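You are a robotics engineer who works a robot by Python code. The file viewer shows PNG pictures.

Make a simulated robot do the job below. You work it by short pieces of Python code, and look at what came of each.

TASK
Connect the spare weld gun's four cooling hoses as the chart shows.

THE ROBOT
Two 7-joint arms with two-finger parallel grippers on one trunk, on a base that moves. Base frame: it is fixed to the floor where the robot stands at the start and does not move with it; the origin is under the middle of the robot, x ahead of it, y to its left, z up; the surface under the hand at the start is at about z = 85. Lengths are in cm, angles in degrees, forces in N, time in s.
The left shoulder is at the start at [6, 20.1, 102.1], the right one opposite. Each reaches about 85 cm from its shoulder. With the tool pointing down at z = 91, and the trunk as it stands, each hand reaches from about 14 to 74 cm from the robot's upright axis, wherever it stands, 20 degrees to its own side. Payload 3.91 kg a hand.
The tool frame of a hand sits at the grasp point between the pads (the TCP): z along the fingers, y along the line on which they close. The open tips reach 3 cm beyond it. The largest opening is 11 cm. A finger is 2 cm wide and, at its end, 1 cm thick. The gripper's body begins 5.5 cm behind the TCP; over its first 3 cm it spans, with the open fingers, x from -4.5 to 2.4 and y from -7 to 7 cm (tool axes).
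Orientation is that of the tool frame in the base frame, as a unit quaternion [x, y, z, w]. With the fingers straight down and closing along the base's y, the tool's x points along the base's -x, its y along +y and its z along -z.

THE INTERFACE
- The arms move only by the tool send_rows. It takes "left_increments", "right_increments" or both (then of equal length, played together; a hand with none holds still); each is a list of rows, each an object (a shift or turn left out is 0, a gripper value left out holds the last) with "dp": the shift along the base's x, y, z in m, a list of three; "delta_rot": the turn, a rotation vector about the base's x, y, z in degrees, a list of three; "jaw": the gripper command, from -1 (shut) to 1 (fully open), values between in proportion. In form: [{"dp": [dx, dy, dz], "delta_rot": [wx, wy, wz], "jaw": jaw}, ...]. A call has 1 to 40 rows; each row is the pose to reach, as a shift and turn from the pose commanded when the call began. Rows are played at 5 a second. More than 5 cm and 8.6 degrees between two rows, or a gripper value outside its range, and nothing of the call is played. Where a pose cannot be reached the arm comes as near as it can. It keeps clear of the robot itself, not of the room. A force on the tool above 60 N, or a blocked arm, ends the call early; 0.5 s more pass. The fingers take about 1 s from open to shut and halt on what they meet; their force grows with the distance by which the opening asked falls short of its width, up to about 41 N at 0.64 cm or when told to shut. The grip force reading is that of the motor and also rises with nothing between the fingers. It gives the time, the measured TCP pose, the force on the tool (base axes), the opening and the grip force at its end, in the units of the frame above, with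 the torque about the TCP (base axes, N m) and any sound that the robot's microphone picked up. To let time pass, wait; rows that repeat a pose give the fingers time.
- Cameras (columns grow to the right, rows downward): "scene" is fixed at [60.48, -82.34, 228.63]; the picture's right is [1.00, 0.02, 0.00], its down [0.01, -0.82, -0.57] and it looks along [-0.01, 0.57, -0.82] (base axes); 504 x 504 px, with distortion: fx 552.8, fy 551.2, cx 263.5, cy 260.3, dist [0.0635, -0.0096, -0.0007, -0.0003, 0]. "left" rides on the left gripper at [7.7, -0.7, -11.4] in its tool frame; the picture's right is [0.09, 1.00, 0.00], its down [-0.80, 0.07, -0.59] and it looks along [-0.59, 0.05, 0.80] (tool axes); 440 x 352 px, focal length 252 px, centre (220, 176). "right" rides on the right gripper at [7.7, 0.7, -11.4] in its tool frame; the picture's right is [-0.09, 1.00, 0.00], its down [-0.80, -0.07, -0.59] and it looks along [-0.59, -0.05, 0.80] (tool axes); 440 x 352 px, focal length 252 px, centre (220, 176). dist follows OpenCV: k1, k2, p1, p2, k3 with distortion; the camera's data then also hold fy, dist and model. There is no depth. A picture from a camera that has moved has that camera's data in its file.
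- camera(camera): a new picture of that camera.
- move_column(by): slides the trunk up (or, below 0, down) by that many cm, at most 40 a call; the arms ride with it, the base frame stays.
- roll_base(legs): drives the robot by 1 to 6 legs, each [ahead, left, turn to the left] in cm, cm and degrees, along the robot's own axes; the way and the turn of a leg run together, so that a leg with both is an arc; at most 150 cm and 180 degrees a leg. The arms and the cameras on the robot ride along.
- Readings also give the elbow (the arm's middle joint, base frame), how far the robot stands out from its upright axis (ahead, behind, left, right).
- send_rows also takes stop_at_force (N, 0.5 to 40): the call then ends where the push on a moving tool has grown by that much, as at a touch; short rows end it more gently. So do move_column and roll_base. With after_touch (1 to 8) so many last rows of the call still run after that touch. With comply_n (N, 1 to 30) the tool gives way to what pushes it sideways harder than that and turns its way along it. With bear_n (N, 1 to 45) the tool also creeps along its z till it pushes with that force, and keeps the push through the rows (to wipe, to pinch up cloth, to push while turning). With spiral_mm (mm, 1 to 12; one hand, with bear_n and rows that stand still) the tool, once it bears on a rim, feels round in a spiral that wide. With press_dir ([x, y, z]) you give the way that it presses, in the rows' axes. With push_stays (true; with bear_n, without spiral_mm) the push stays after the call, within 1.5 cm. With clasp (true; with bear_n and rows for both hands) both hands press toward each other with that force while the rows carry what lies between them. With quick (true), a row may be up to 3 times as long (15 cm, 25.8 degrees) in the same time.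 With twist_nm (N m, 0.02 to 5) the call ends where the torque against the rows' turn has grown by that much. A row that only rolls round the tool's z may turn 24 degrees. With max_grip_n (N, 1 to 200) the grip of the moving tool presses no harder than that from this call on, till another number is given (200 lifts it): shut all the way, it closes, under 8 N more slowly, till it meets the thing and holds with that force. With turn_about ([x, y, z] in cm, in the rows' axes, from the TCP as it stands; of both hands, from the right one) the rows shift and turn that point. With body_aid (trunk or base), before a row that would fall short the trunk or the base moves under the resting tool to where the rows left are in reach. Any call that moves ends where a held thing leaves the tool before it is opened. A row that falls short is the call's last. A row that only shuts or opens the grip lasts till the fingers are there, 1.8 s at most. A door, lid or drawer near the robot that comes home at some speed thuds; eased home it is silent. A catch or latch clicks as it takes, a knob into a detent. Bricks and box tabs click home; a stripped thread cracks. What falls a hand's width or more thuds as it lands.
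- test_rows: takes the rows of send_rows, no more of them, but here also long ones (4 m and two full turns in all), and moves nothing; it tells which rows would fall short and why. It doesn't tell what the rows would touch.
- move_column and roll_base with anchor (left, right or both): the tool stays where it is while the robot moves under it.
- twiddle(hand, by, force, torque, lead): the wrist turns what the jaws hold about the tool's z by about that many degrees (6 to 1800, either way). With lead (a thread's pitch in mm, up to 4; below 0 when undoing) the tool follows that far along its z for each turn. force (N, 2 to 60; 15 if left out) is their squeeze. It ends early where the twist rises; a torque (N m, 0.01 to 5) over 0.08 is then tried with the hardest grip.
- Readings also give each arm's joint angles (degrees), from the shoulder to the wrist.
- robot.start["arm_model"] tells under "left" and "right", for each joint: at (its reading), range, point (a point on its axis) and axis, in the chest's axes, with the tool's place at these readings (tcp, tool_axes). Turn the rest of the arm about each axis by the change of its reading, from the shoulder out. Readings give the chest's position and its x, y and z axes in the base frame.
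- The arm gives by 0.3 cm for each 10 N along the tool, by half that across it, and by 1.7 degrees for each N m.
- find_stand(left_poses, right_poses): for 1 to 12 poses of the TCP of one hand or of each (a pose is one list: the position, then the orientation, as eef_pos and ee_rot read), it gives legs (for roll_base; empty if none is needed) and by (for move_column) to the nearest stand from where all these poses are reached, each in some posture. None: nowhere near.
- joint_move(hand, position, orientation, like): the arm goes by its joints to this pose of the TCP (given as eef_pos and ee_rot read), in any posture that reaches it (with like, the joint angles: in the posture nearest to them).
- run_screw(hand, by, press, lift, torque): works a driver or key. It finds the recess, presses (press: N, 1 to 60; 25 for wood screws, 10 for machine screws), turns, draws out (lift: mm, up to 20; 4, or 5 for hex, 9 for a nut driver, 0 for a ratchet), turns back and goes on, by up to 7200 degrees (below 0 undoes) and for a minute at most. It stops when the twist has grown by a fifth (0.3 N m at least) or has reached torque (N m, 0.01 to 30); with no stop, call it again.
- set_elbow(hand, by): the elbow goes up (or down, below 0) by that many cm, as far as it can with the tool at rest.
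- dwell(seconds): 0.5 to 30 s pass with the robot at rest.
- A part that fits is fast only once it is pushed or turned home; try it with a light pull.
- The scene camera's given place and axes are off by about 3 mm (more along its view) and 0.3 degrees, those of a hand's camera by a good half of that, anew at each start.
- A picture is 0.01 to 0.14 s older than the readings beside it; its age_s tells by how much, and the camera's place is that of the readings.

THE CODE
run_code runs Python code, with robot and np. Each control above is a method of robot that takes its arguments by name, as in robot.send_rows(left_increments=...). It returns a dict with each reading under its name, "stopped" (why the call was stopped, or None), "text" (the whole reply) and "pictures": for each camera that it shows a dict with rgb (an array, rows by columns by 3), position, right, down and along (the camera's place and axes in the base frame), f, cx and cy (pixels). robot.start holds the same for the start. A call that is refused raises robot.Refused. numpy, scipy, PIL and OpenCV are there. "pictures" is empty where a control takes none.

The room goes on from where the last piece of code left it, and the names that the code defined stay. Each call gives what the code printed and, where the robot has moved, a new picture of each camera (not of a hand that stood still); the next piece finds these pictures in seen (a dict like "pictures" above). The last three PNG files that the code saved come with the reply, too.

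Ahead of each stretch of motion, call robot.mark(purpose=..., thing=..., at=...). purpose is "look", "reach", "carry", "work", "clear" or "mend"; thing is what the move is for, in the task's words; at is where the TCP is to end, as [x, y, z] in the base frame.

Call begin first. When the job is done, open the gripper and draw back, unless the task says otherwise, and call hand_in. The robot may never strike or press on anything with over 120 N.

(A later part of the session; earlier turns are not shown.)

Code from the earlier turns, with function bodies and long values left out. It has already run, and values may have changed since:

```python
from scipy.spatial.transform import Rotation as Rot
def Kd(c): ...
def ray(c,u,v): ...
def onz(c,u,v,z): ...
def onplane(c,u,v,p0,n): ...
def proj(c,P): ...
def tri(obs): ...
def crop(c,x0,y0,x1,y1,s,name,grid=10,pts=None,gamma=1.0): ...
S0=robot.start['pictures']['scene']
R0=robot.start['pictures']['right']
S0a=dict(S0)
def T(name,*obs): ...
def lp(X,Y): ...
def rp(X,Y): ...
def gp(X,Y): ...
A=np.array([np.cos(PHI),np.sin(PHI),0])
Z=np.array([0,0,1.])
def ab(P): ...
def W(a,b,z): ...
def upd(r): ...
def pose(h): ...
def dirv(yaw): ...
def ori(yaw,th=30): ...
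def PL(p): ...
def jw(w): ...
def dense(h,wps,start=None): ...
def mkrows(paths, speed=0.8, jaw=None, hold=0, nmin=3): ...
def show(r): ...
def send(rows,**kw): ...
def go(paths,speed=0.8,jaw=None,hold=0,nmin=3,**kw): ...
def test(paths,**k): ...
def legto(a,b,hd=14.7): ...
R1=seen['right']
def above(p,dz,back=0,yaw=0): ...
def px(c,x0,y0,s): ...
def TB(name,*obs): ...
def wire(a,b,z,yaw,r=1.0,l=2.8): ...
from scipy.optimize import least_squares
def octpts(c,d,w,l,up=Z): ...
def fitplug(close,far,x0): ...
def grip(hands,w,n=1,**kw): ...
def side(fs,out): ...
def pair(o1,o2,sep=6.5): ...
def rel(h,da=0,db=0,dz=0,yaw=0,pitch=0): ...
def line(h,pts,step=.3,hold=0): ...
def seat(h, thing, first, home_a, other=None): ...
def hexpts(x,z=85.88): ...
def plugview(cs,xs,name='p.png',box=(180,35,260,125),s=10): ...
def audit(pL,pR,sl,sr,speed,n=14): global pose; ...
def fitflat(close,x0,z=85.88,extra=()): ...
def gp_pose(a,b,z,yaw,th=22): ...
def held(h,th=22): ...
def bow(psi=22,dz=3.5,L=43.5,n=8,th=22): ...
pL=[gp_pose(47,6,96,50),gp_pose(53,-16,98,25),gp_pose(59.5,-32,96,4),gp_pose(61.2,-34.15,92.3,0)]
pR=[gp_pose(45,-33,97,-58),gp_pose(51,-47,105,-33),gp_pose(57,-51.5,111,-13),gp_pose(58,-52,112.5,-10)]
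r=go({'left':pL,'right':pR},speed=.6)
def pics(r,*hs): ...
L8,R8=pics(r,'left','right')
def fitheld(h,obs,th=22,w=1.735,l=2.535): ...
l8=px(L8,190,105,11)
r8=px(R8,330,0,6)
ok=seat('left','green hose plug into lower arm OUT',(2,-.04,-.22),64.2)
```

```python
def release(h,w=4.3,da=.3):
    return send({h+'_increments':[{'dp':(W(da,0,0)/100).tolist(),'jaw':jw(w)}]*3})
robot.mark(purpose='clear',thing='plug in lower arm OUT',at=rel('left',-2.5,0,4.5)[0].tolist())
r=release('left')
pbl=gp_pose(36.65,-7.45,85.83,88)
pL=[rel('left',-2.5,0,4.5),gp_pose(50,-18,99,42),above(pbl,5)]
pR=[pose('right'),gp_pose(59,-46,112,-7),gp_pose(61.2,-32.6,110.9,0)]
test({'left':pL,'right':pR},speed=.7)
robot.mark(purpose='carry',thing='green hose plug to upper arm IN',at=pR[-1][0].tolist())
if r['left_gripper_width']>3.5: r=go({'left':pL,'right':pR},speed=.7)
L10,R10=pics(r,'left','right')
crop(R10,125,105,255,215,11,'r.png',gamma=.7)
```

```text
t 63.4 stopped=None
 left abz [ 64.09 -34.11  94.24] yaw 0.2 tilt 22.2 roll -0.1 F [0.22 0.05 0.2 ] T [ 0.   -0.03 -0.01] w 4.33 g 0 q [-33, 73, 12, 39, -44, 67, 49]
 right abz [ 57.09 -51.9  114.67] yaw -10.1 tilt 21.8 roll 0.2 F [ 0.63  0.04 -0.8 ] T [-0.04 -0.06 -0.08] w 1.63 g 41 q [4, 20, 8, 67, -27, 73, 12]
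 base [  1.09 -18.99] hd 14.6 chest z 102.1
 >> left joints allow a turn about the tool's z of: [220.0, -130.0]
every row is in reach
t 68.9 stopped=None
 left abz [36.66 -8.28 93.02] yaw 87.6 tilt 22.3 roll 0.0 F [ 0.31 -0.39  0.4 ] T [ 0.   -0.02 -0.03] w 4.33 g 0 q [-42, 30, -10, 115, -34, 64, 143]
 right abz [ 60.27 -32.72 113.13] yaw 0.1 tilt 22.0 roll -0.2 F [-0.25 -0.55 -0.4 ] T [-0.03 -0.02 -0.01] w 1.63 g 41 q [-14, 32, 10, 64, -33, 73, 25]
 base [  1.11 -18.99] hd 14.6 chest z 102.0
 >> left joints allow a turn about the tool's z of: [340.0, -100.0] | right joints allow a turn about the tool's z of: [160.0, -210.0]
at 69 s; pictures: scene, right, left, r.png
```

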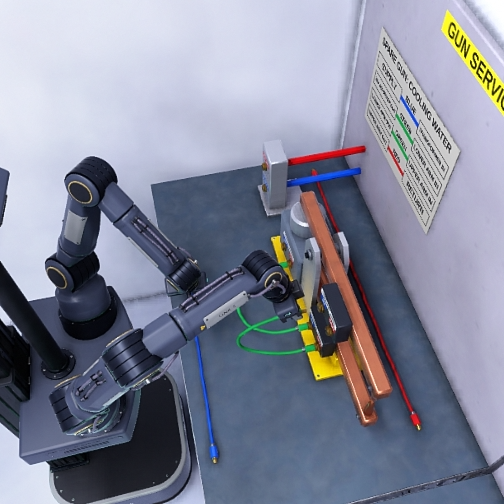

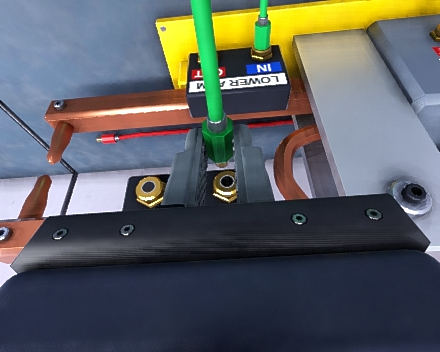

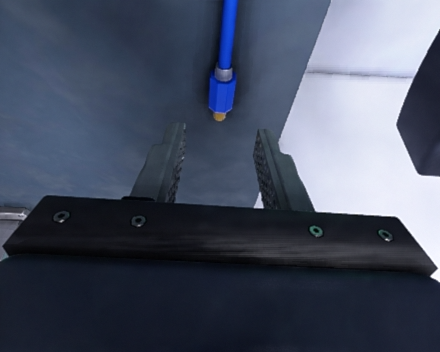

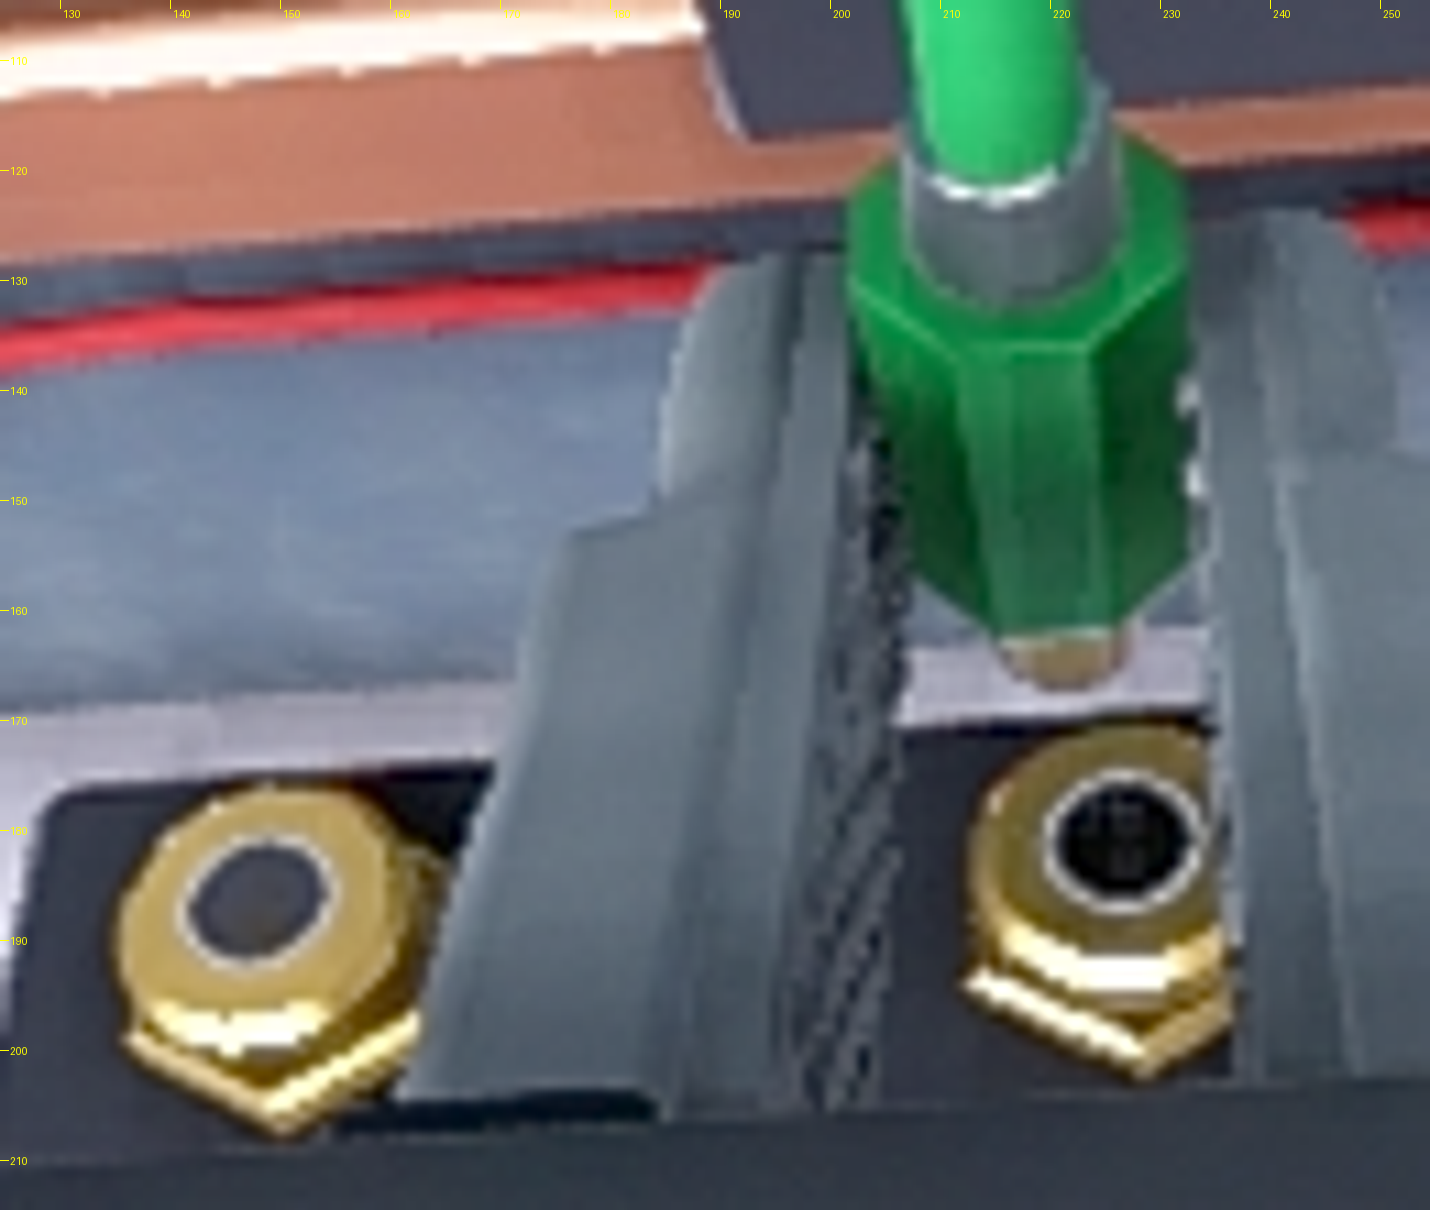

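```python
r10=px(R10,125,105,11)
c,d=fitheld('right',[r10(850,278),r10(952,349),r10(1088,346),r10(1188,254),r10(908,570),r10(996,640),r10(1114,630),r10(1204,556)])
pair(r10(1123,840),r10(258,904))
TB('UOUT',r8(368,955),r10(258,904))
for a in(66.6,66.8): print(ab(onplane(*r10(1123,840),W(a,0,0),A)))
crop(R10,0,60,220,280,6,'a.png',gamma=.8,grid=20)
```

```text
right held [ 0.29  0.02  2.31 21.89 -0.34] rms 0.28 centre [ 60.87 -32.7  110.88] off [ 0.6   0.02 -2.25] dir [ 1. -0.  0.] tip [ 63.47 -32.71 110.88]
[ 66.61 -32.52 110.51] [ 66.61 -39.02 110.56]
UOUT [ 66.77 -39.08 110.52] [0.04 0.04]
[ 66.6  -32.52 110.52]
[ 66.8  -32.53 110.4 ]
at 69 s; pictures: a.png
```

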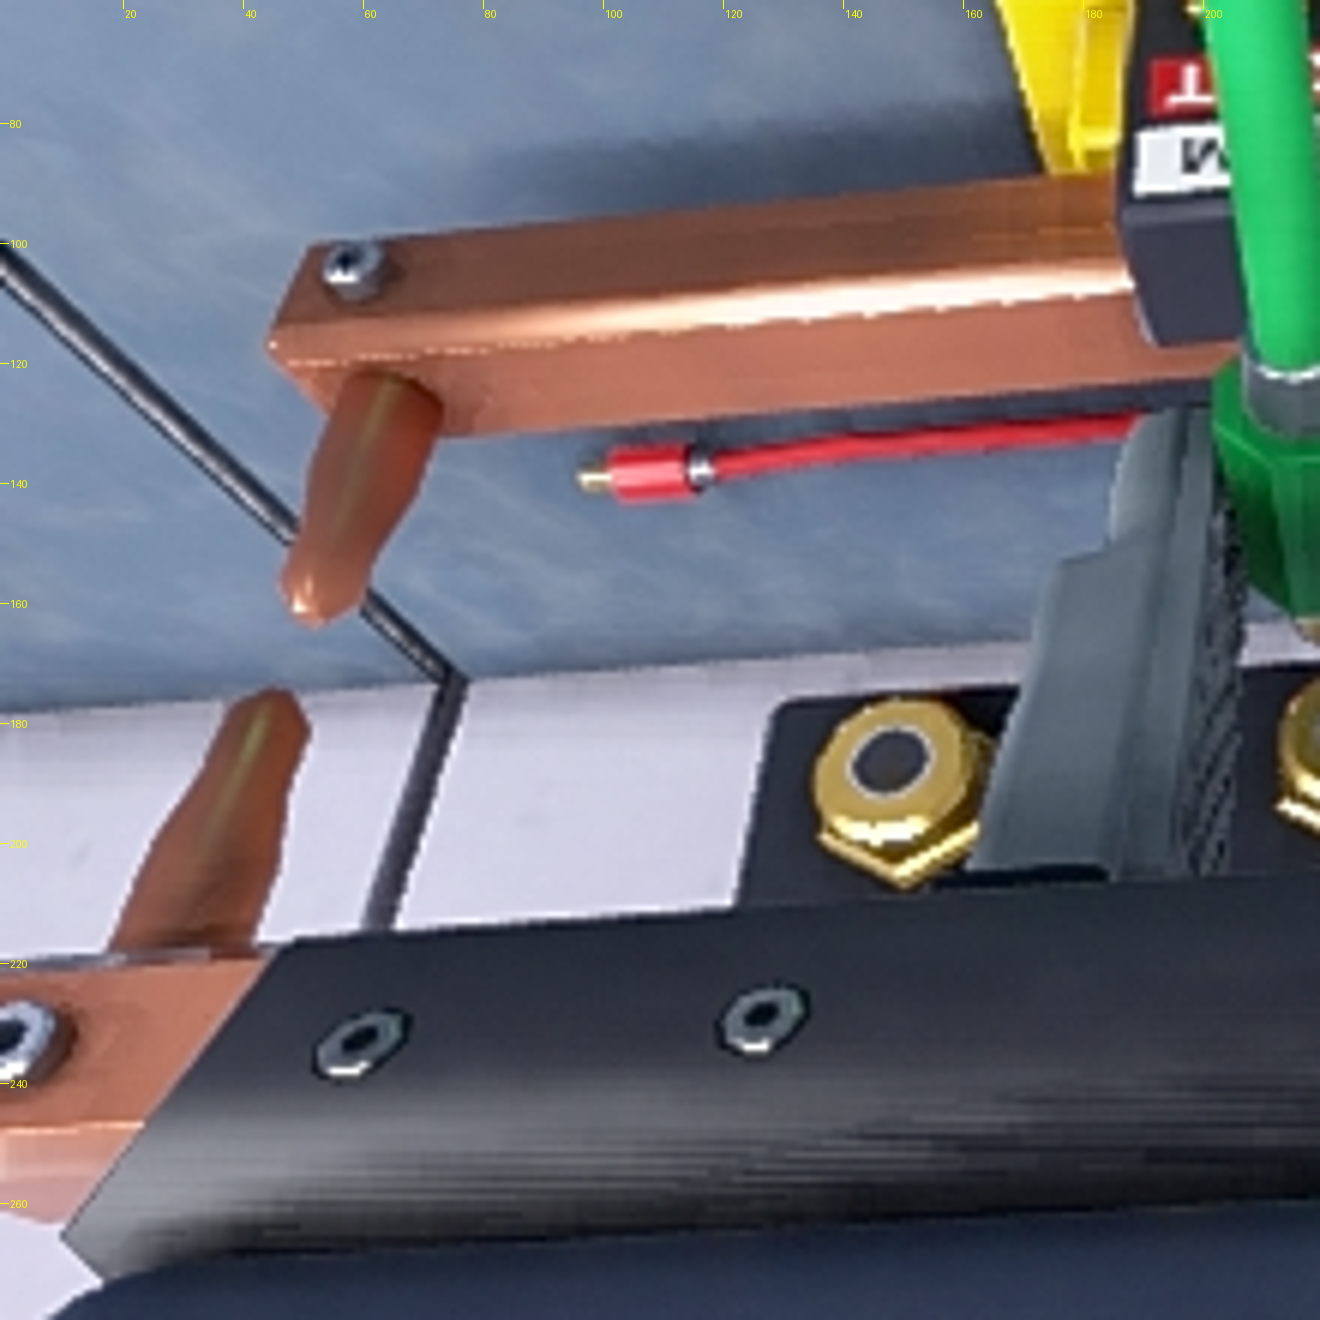

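```python
ok=seat('right','green hose plug into upper arm IN',(2.3,.18,-.36),64.7);print(ok)
```

```text
t 72.3 stopped=stopped in row 15 (right hand): the force on the tool changed by as much as was asked; the commanded pose now lies on the row's line, as far along as the tool got
 left abz [36.75 -8.24 92.92] yaw 87.7 tilt 22.3 roll 0.1 F [ 0.52 -1.17  0.4 ] T [-0.02 -0.05  0.02] w 4.33 g 0 q [-42, 31, -10, 115, -34, 64, 143]
 right abz [ 64.28 -32.43 112.93] yaw 0.1 tilt 22.0 roll -0.2 F [ 0.06 -0.95  2.8 ] T [-0.07 -0.01  0.03] w 1.63 g 41 q [-14, 39, 10, 52, -33, 76, 22]
 base [  1.12 -18.99] hd 14.6 chest z 102.0
 >> right joints allow a turn about the tool's z of: [160.0, -200.0] | stopped in row 15 (right hand): the force on the tool changed by as much as was asked; the commanded pose now lies on the row's line, as far along as the tool got
t 74.5 stopped=None
 left abz [36.48 -8.35 93.17] yaw 87.7 tilt 22.3 roll -0.1 F [ 0.19 -0.05  0.4 ] T [-0.01  0.03  0.  ] w 4.33 g 0 q [-42, 31, -10, 114, -34, 64, 143]
 right abz [ 64.75 -32.48 113.08] yaw 0.2 tilt 20.8 roll -0.4 F [-25.34  -4.     2.5 ] T [-0.16  0.39  0.  ] w 1.63 g 41 q [-15, 42, 10, 48, -33, 79, 20]
 base [  1.09 -19.  ] hd 14.6 chest z 101.9
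 >> right joints allow a turn about the tool's z of: [160.0, -200.0] | heard: snap
t 76.0 stopped=None
 left abz [36.68 -8.41 93.03] yaw 87.7 tilt 22.2 roll 0.1 F [0.06 0.61 0.6 ] T [ 0.01 -0.01  0.02] w 4.33 g 0 q [-42, 30, -10, 115, -34, 64, 143]
 right abz [ 64.71 -32.39 112.92] yaw -0.2 tilt 22.9 roll -0.1 F [10.92 -1.73  2.3 ] T [-0.1  -0.37 -0.01] w 1.63 g 41 q [-14, 39, 10, 53, -33, 75, 22]
 base [  1.14 -18.99] hd 14.6 chest z 101.8
 >> right joints allow a turn about the tool's z of: [160.0, -200.0]
True
at 76 s; pictures: scene, right
```

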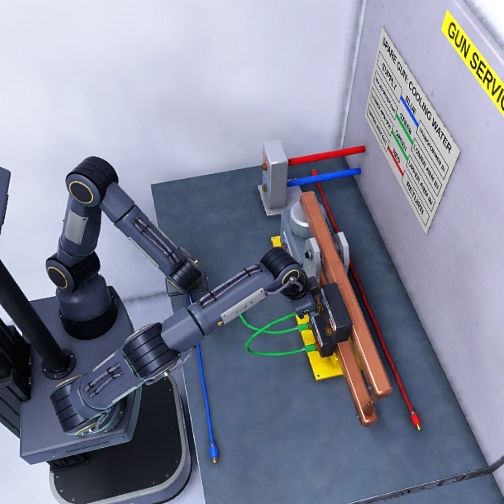

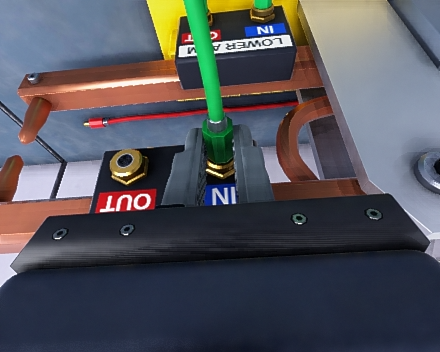

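```python
robot.mark(purpose='clear',thing='plug in upper arm IN',at=rel('right',-2.5,0,4.5)[0].tolist())
r=release('right',da=.4)
pbr=gp_pose(35.15,-53.05,85.83,-93)
pR=[rel('right',-2.5,0,4.5),gp_pose(53,-48,113,-28),gp_pose(39,-53.5,100,-76),above(pbr,4.5)]
test({'right':pR},speed=.85)
robot.mark(purpose='reach',thing='blue hose plugs',at=pbr[0].tolist())
if r['right_gripper_width']>3.5: r=go({'right':pR},speed=.85)
L11,R11=pics(r,'left','right')
plugview([L11,R11],[(36.65,-7.45,88),(35.15,-53.05,-93)],box=(180,45,260,135))
```

```text
t 76.8 stopped=None
 left abz [36.64 -8.36 93.01] yaw 87.6 tilt 22.2 roll 0.1 F [-0.2  -0.77 -0.4 ] T [ 0.02  0.   -0.03] w 4.33 g 0 q [-42, 30, -10, 115, -34, 64, 143]
 right abz [ 64.59 -32.31 112.88] yaw 0.1 tilt 21.9 roll 0.1 F [ 0.14 -0.66 -0.6 ] T [-0.01 -0.01  0.03] w 4.35 g 0 q [-14, 40, 10, 52, -33, 76, 21]
 base [  1.08 -18.99] hd 14.6 chest z 101.8
 >> right joints allow a turn about the tool's z of: [160.0, -200.0]
every row is in reach
t 81.3 stopped=None
 left abz [36.67 -8.4  93.01] yaw 87.7 tilt 22.4 roll 0.1 F [-0.34  0.29 -0.4 ] T [ 0.05 -0.02  0.02] w 4.33 g 0 q [-42, 31, -10, 115, -34, 64, 143]
 right abz [ 35.22 -52.14  92.44] yaw -93.4 tilt 22.0 roll -0.3 F [0.78 0.21 0.1 ] T [-0.02  0.01 -0.02] w 4.35 g 0 q [-7, 12, -10, 124, -51, 56, 124]
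 base [  1.11 -18.99] hd 14.6 chest z 101.8
 >> right joints allow a turn about the tool's z of: [50.0, -300.0]
at 81 s; pictures: scene, right, p.png
```

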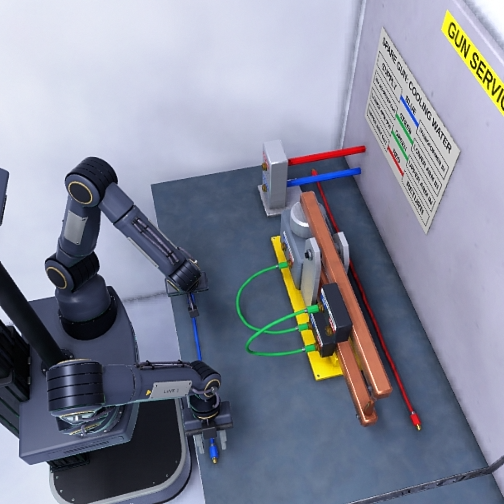

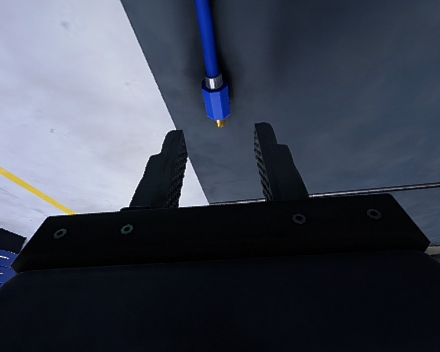

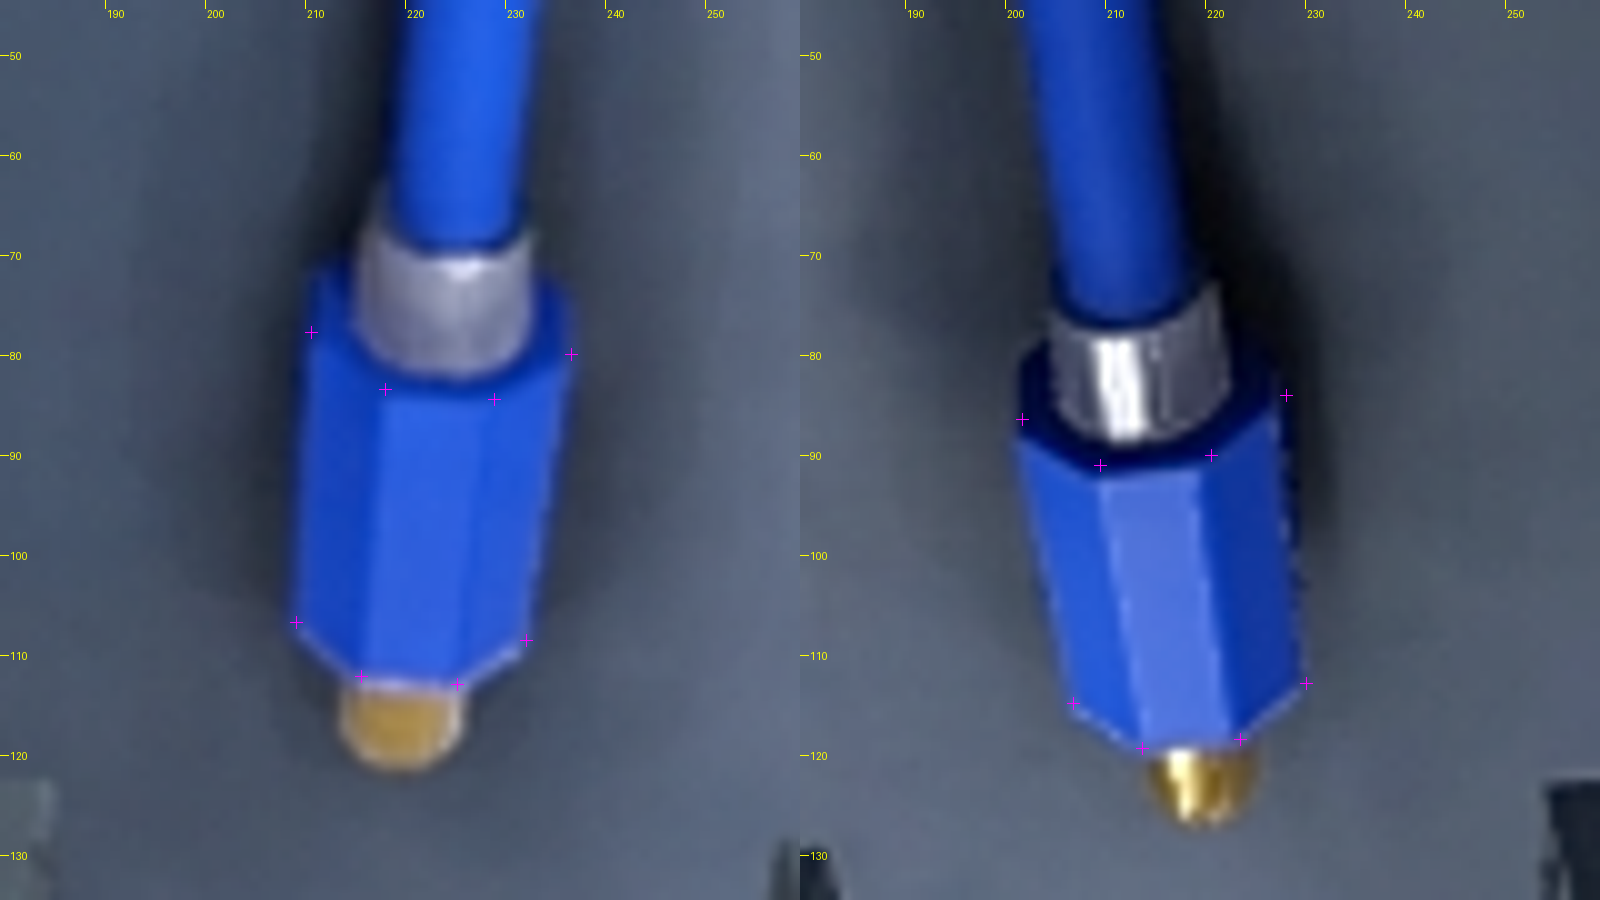

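```python
pl=gp_pose(36.65,-7.42,85.8,88,26);pr=gp_pose(35.12,-52.98,85.8,-92.6)
robot.mark(purpose='reach',thing='blue hose plugs',at=pr[0].tolist())
r=go({'left':[pl],'right':[pr]},speed=.25,stop_at_force=4)
print([round(pose(h)[0][2],2) for h in('left','right')])
if max(pose(h)[0][2] for h in('left','right'))<88.32:
    r=grip(['left','right'],0)
```

```text
t 84.0 stopped=None
 left abz [36.63 -8.45 88.04] yaw 87.8 tilt 25.8 roll -0.2 F [ 0.21 -0.78  2.  ] T [ 0.01  0.04 -0.02] w 4.32 g 0 q [-42, 39, -12, 116, -38, 58, 149]
 right abz [ 35.12 -52.01  88.2 ] yaw -92.6 tilt 22.2 roll 0.0 F [-0.36  0.2   2.2 ] T [-0.01  0.03  0.  ] w 4.35 g 0 q [-6, 19, -12, 126, -57, 48, 131]
 base [  1.11 -18.99] hd 14.6 chest z 101.9
 >> left joints allow a turn about the tool's z of: [350.0, -100.0] | right joints allow a turn about the tool's z of: [40.0, -310.0]
[np.float64(88.04), np.float64(88.2)]
t 85.2 stopped=None
 left abz [36.63 -8.47 88.05] yaw 87.9 tilt 25.6 roll 0.1 F [-0.07 -1.43  2.9 ] T [-0.02  0.01  0.01] w 1.63 g 41 q [-42, 39, -12, 116, -37, 58, 148]
 right abz [ 35.12 -51.99  88.2 ] yaw -92.3 tilt 22.1 roll -0.0 F [-0.49  1.27  3.4 ] T [0.01 0.02 0.02] w 1.61 g 41 q [-5, 19, -12, 127, -57, 47, 131]
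 base [  1.11 -18.99] hd 14.6 chest z 101.9
 >> left joints allow a turn about the tool's z of: [350.0, -100.0] | right joints allow a turn about the tool's z of: [40.0, -310.0]
at 85 s; pictures: scene, right, left
```

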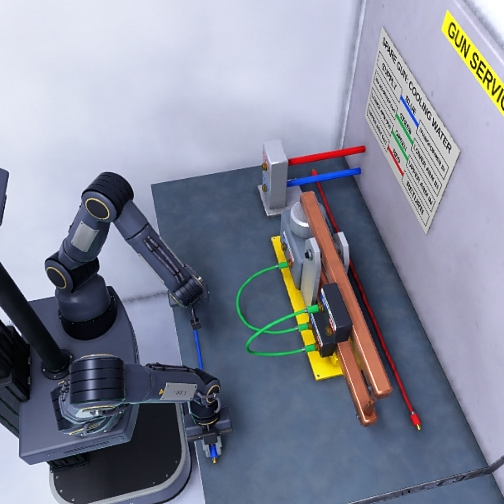

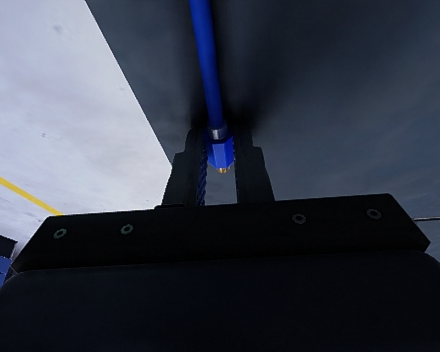

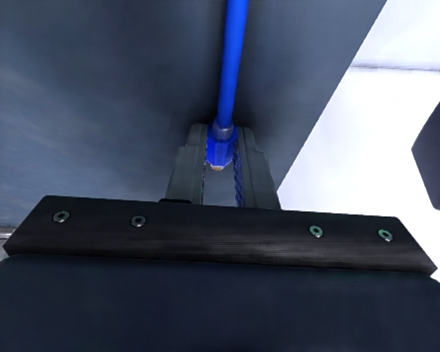

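```python
def bow(psi=38,dz=10,L=45.5,n=13,th={'left':22,'right':22},extra=1.0,shift=np.zeros(3)):
    rows={}
    for h,sg in(('left',1),('right',-1)):
        p,R=pose(h);c,yaw=held(h,th[h]);c=W(*c);out=[]
        for i in range(1,n+1):
            t=i/n;s=t*t*(3-2*t);a=np.radians(psi*s)
            short=L*(1-np.sin(a)/a)+extra*s
            Q=Rot.from_rotvec(-sg*a*Z)
            pn=c+dz*s*Z-short/2*dirv(yaw)+Q.apply(p-c)+shift*s*s
            out.append({'dp':((pn-p)/100).tolist(),'delta_rot':Q.as_rotvec(degrees=True).tolist()})
        rows[h+'_increments']=out
    return rows
robot.mark(purpose='carry',thing='blue hose to SUPPLY and transformer IN',at=gp_pose(61.2,25.3,92.3,0,26)[0].tolist())
r=send(bow(th={'left':26,'right':22},shift=W(1.5,3,0)))
if r['stopped'] is None and min(r['left_gripper_width'],r['right_gripper_width'])>1.4:
    r=upd(robot.roll_base(legs=[legto(1,6)]));show(r)
```

```text
t 88.3 stopped=None
 left abz [37.31 -7.29 98.04] yaw 50.1 tilt 25.8 roll -0.1 F [-0.48  0.13 -0.6 ] T [ 0.04 -0.    0.02] w 1.63 g 41 q [-43, 18, -6, 121, -46, 62, 114]
 right abz [ 36.23 -46.99  98.06] yaw -54.3 tilt 22.3 roll 0.3 F [ 0.82 -0.42 -1.3 ] T [-0.01 -0.01 -0.02] w 1.61 g 41 q [-12, 0, -3, 127, -50, 55, 92]
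 base [  1.11 -18.99] hd 14.6 chest z 101.9
 >> left joints allow a turn about the tool's z of: [290.0, -60.0] | right joints allow a turn about the tool's z of: [80.0, -260.0]
t 90.2 stopped=None
 left abz [37.4  17.54 98.03] yaw 49.7 tilt 25.9 roll 0.1 F [0.49 0.29 0.2 ] T [ 0.03 -0.05  0.03] w 1.63 g 41 q [-43, 18, -6, 121, -46, 62, 115]
 right abz [ 36.06 -22.2   98.17] yaw -54.6 tilt 22.1 roll 0.3 F [-0.09 -1.11 -0.9 ] T [ 0.03  0.   -0.02] w 1.61 g 41 q [-12, 0, -3, 127, -50, 55, 92]
 base [0.85 5.7 ] hd 14.2 chest z 102.0
at 90 s; pictures: scene, right, left
```

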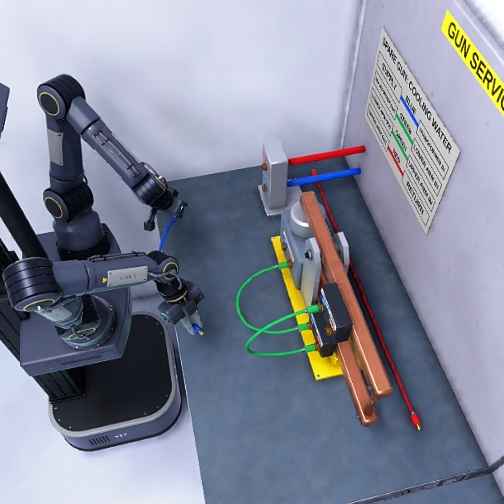

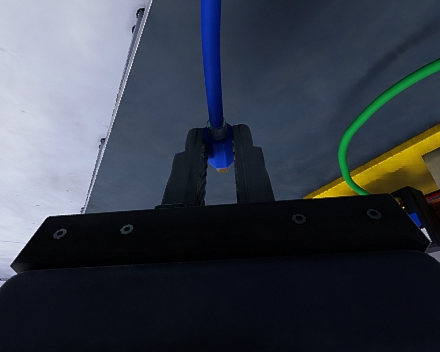

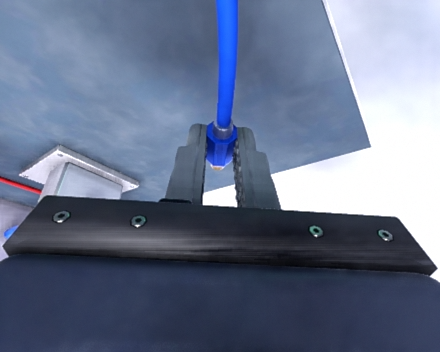

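```python
pL=[gp_pose(48,26.5,96,24,26),gp_pose(61,25.3,92.3,0,26)]
pR=[gp_pose(47,-5.5,96.5,-27),gp_pose(61.2,.4,92.3,0)]
test({'left':pL,'right':pR},speed=.6)
r=go({'left':pL,'right':pR},speed=.6)
L12,R12=pics(r,'left','right')
crop(L12,160,105,290,215,11,'l.png',gamma=.8)
crop(R12,125,105,255,215,11,'r.png',pts=proj(R12,[W(66.7,.4,92.0)]),gamma=.7)
```

```text
every row is in reach
t 94.1 stopped=None
 left abz [59.85 25.34 94.64] yaw -0.0 tilt 26.0 roll -0.2 F [ 0.26 -0.59  0.5 ] T [-0.   -0.01  0.03] w 1.63 g 41 q [-6, 32, -1, 93, -36, 34, 28]
 right abz [60.24  0.76 94.47] yaw 0.1 tilt 22.0 roll 0.1 F [-0.96 -1.3  -1.  ] T [ 0.03 -0.01  0.  ] w 1.61 g 41 q [-14, 45, 13, 82, -48, 50, 48]
 base [0.85 5.7 ] hd 14.2 chest z 101.9
 >> left joints allow a turn about the tool's z of: [220.0, -210.0] | right joints allow a turn about the tool's z of: [190.0, -230.0]
at 94 s; pictures: scene, right, left, l.png, r.png
```

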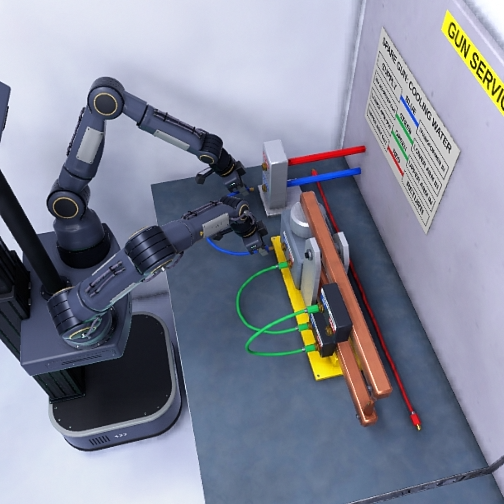

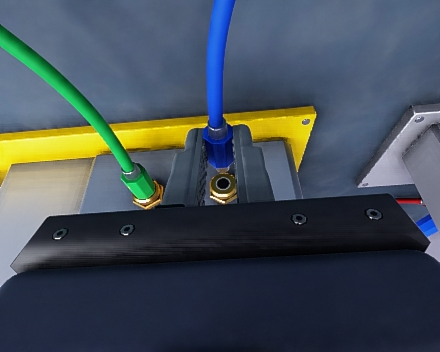

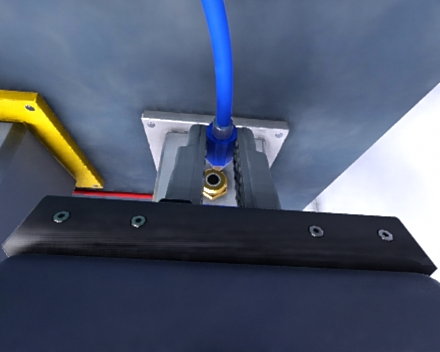

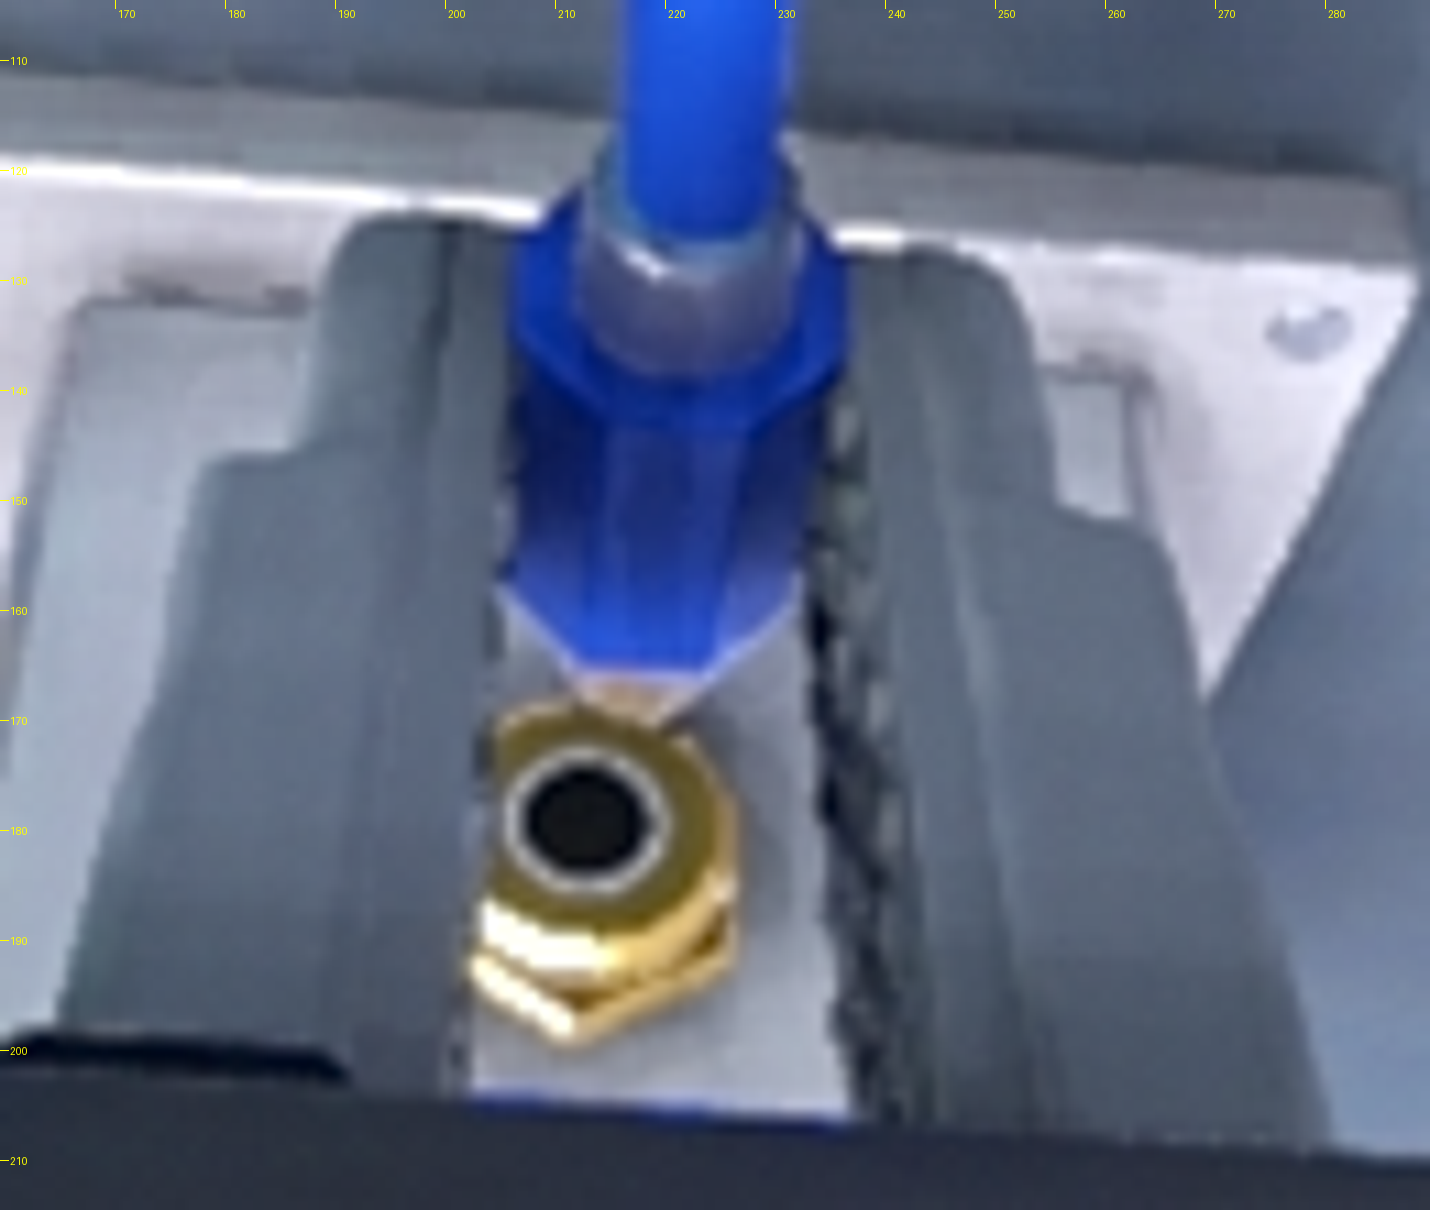

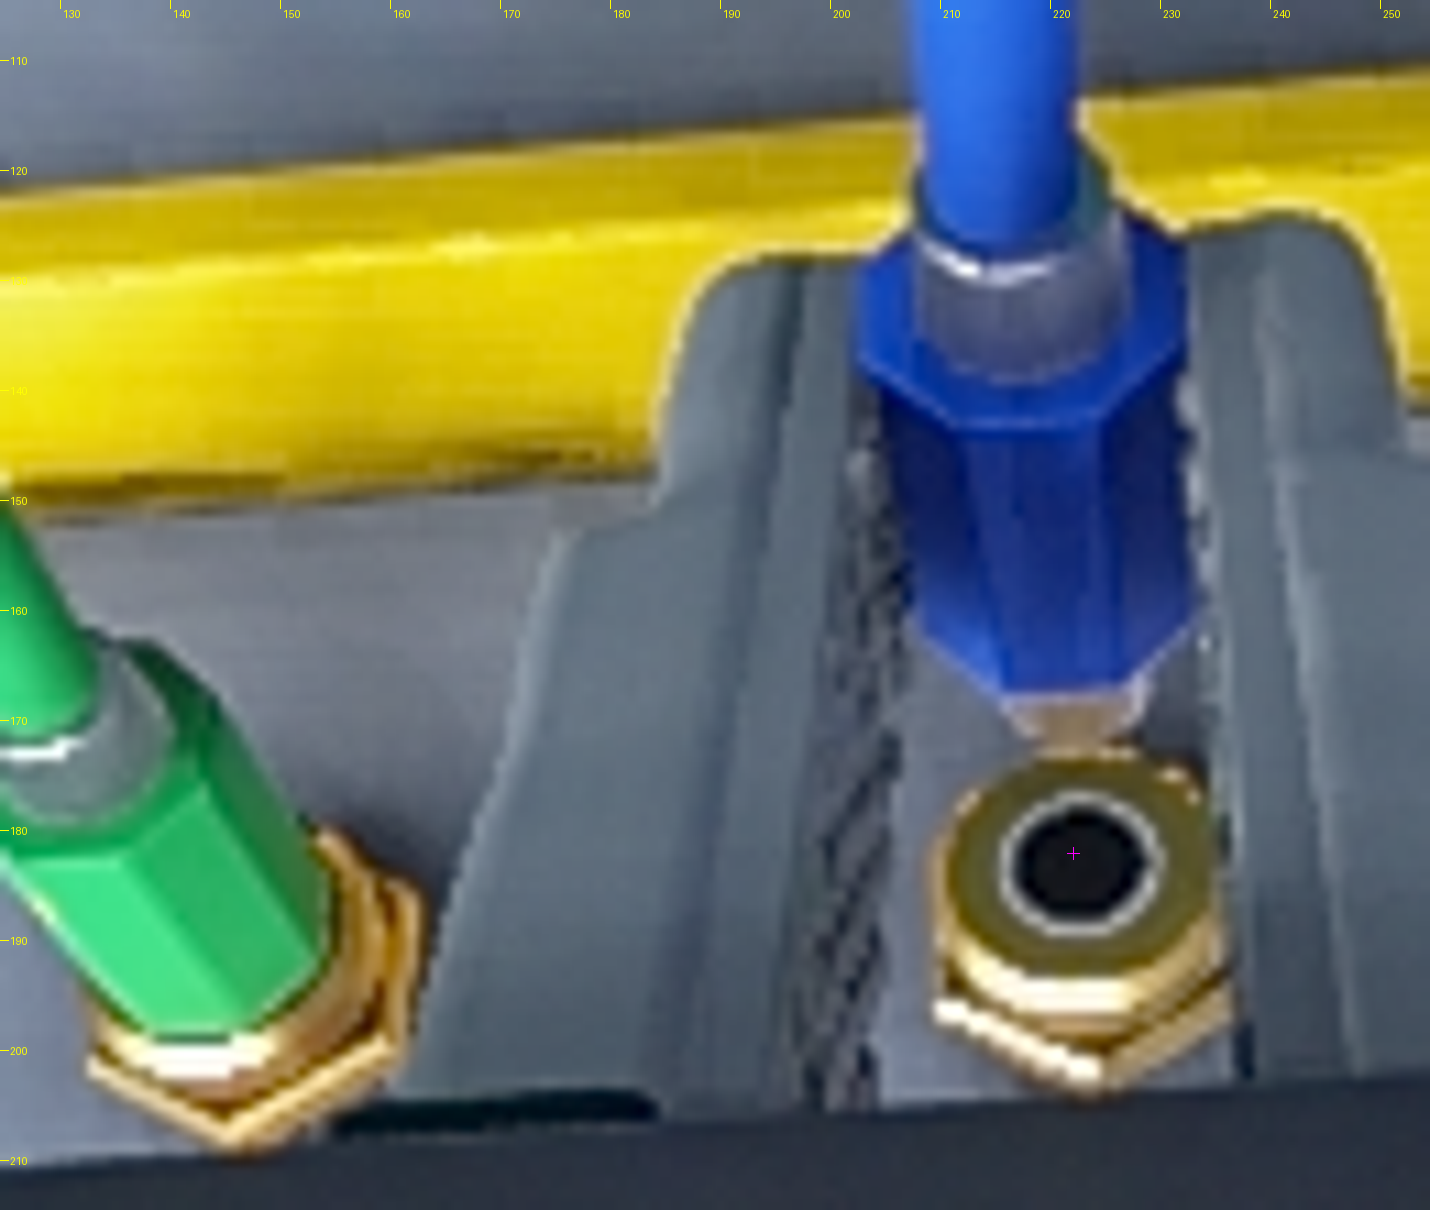

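```python
l12=px(L12,160,105,11);r12=px(R12,125,105,11)
fitheld('left',[l12(514,326),l12(606,413),l12(748,424),l12(850,352),l12(502,592),l12(576,670),l12(700,678),l12(796,606)],th=26)
fitheld('right',[r12(856,348),r12(954,426),r12(1096,418),r12(1188,326),r12(915,622),r12(1003,696),r12(1122,686),r12(1203,612)])
for a in(66.5,66.65,66.8): print(ab(onplane(*l12(586,820),W(a,0,0),A)),ab(onplane(*r12(1081,863),W(a,0,0),A)))
```

```text
left held [ 0.09 -0.04  2.25 25.57  0.14] rms 0.23 centre [60.76 25.29 92.58] off [ 0.91 -0.05 -2.06] dir [1.   0.   0.01] tip [63.36 25.3  92.6 ]
right held [-0.05 -0.16  2.1  22.25 -0.16] rms 0.26 centre [61.07  0.6  92.54] off [ 0.83 -0.16 -1.93] dir [ 1. -0. -0.] tip [63.67  0.59 92.53]
[66.5  25.15 92.18] [66.5   0.46 92.2 ]
[66.65 25.15 92.1 ] [66.65  0.45 92.11]
[66.8  25.16 92.03] [66.8   0.44 92.03]
at 94 s; pictures: none, as the robot has not moved
```

```python
ok=seat('left','blue hose plug into SUPPLY',(2,-.14,-.33),64.23,other=('right',line('right',[(2,-.17,-.13,.5)])));print(ok)
L13=robot.camera(camera='left')['pictures']['left']
if ok:
    ok=seat('right','blue hose plug into transformer IN',(0,0,0),64.3,other=('left',line('left',[(.35,0,0,.2)])));print(ok)
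crop(L13,160,105,290,215,8,'l.png',gamma=.8)
```

```text
t 97.7 stopped=stopped in row 15 (left hand): the force on the tool changed by as much as was asked; the commanded pose now lies on the row's line, as far along as the tool got
 left abz [63.66 25.2  94.23] yaw -0.1 tilt 25.6 roll -0.5 F [-1.73 -1.1  -0.5 ] T [0.01 0.03 0.01] w 1.63 g 41 q [-4, 38, 0, 83, -34, 38, 24]
 right abz [62.22  0.31 94.29] yaw -0.1 tilt 22.0 roll 0.1 F [ 1.24  0.4  -0.3 ] T [ 0.01 -0.   -0.03] w 1.61 g 41 q [-13, 48, 13, 77, -48, 51, 46]
 base [0.86 5.7 ] hd 14.2 chest z 101.9
 >> left joints allow a turn about the tool's z of: [210.0, -210.0] | right joints allow a turn about the tool's z of: [190.0, -220.0] | stopped in row 15 (left hand): the force on the tool changed by as much as was asked; the commanded pose now lies on the row's line, as far along as the tool got
t 99.8 stopped=None
 left abz [64.2  25.22 94.31] yaw -0.1 tilt 25.3 roll -0.1 F [-22.95  -0.8    5.2 ] T [-0.04  0.16 -0.03] w 1.63 g 41 q [-4, 40, 0, 81, -34, 39, 24]
 right abz [62.11  0.41 94.38] yaw -0.0 tilt 22.1 roll 0.1 F [-0.42 -0.41 -0.5 ] T [-0.02  0.01 -0.04] w 1.61 g 41 q [-13, 48, 14, 76, -48, 51, 45]
 base [0.84 5.69] hd 14.3 chest z 102.0
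 >> left joints allow a turn about the tool's z of: [210.0, -210.0] | heard: snap
t 101.1 stopped=None
 left abz [64.12 25.11 94.3 ] yaw -0.0 tilt 26.6 roll -0.3 F [ 9.6  -0.04 -0.1 ] T [ 0.01 -0.17  0.  ] w 1.63 g 41 q [-5, 38, 0, 83, -35, 37, 25]
 right abz [62.4   0.44 94.42] yaw -0.1 tilt 22.0 roll 0.1 F [-0.55  0.25 -0.5 ] T [0. 0. 0.] w 1.61 g 41 q [-13, 48, 13, 77, -48, 51, 46]
 base [0.88 5.69] hd 14.2 chest z 101.9
 >> left joints allow a turn about the tool's z of: [210.0, -210.0]
True
t 103.5 stopped=stopped in row 9 (right hand): the force on the tool changed by as much as was asked; the commanded pose now lies on the row's line, as far along as the tool got
 left abz [64.13 25.12 94.32] yaw -0.1 tilt 26.2 roll -0.2 F [1.04 0.04 0.7 ] T [-0.01 -0.03 -0.01] w 1.63 g 42 q [-5, 39, 0, 83, -34, 37, 24]
 right abz [63.84  0.52 94.27] yaw 0.3 tilt 21.7 roll 0.0 F [ 0.94 -0.35 -0.5 ] T [ 0.05 -0.02  0.03] w 1.61 g 41 q [-13, 50, 14, 72, -47, 53, 43]
 base [0.86 5.7 ] hd 14.3 chest z 101.9
 >> left joints allow a turn about the tool's z of: [210.0, -210.0] | right joints allow a turn about the tool's z of: [180.0, -220.0] | stopped in row 9 (right hand): the force on the tool changed by as much as was asked; the commanded pose now lies on the row's line, as far along as the tool got
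t 105.7 stopped=None
 left abz [64.13 25.12 94.32] yaw -0.1 tilt 26.2 roll -0.2 F [ 3.64  0.49 -2.3 ] T [ 0.01 -0.    0.03] w 1.63 g 41 q [-5, 39, 0, 82, -34, 38, 24]
 right abz [64.23  0.42 94.33] yaw 0.3 tilt 20.8 roll 0.3 F [-20.48  -0.42   1.3 ] T [ 0.    0.29 -0.04] w 1.61 g 41 q [-12, 52, 14, 69, -46, 54, 41]
 base [0.84 5.69] hd 14.2 chest z 102.0
 >> right joints allow a turn about the tool's z of: [180.0, -220.0] | heard: snap
t 107.0 stopped=None
 left abz [64.13 25.12 94.32] yaw -0.0 tilt 26.1 roll -0.3 F [-1.07 -0.13  1.  ] T [0.03 0.   0.03] w 1.63 g 41 q [-5, 39, 0, 83, -34, 37, 24]
 right abz [64.25  0.51 94.22] yaw 0.4 tilt 22.4 roll 0.4 F [11.42  3.72 -4.1 ] T [ 0.08 -0.12  0.03] w 1.61 g 41 q [-13, 50, 13, 72, -47, 52, 43]
 base [0.88 5.7 ] hd 14.3 chest z 101.9
 >> right joints allow a turn about the tool's z of: [180.0, -220.0]
True
at 107 s; pictures: scene, right, left, l.png
```

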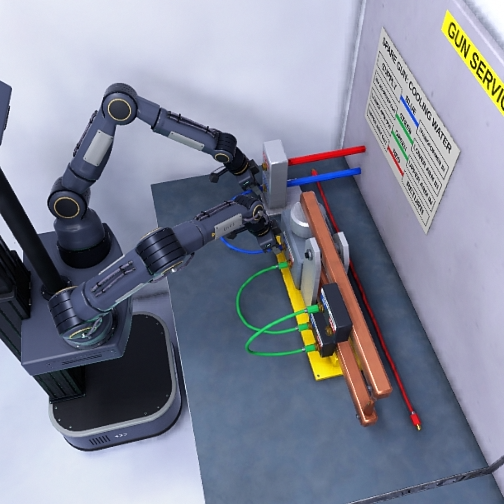

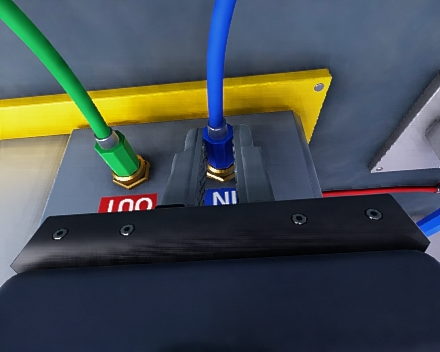

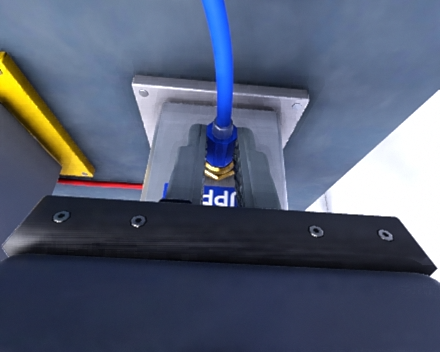

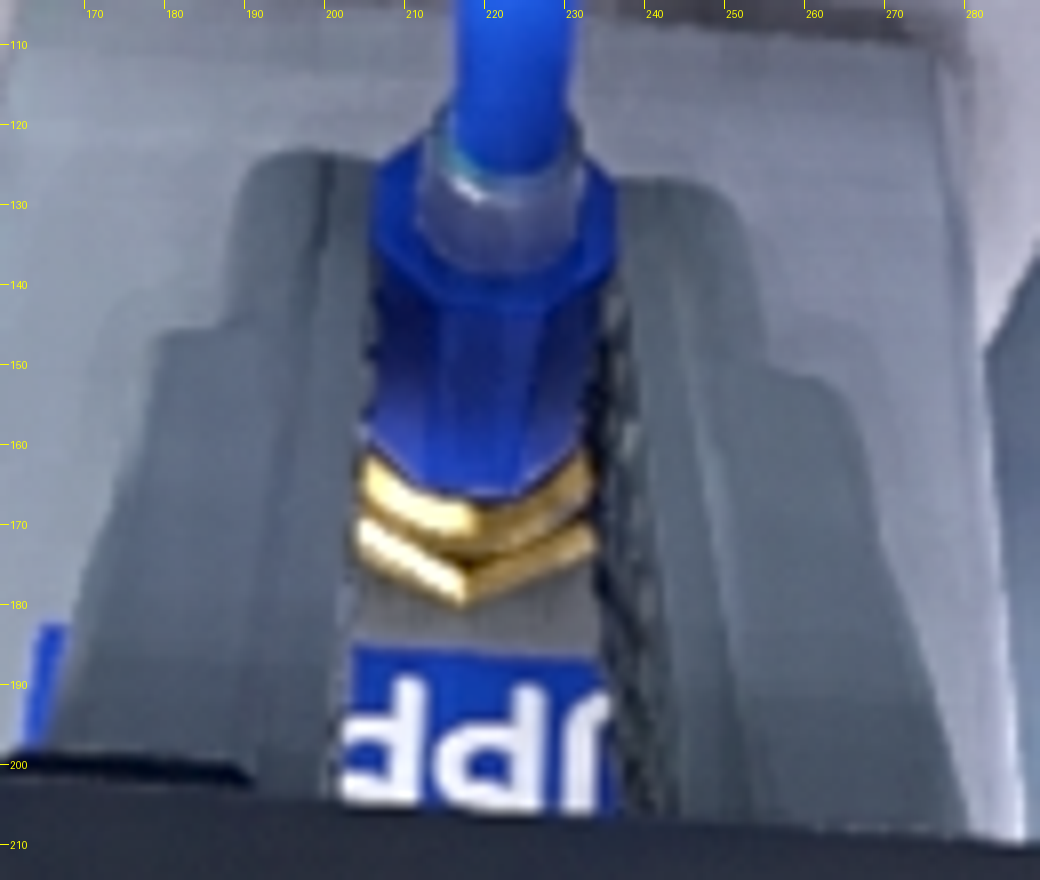

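```python
Snow=seen['scene']
ra=px(R10,0,60,6)
TB('red R plug',ra(655,474),(S0,414.5,418.5))
print(ab(onz(*ra(655,474),85.87)),ab(onz(*ra(580,478),85.87)),ab(onz(*ra(702,469),85.87)),ab(onz(*ra(1100,428),85.5)))
TB('lower screw',ra(345,262),gp(562,1458))
crop(R1,0,0,220,260,5,'a.png',grid=20,gamma=.7)
crop(R0,0,0,260,260,5,'b.png',grid=20,gamma=.7)
crop(S0a,335,360,440,445,12,'c.png')
```

```text
red R plug [ 87.19 -56.98  86.33] [0.01 0.01]
[ 87.71 -57.31  85.87] [ 87.61 -59.95  85.87] [ 87.64 -55.6   85.87] [ 87.55 -41.63  85.5 ]
lower screw [ 71.09 -55.15  93.79] [0.04 0.04]
at 107 s; pictures: a.png, b.png, c.png
```

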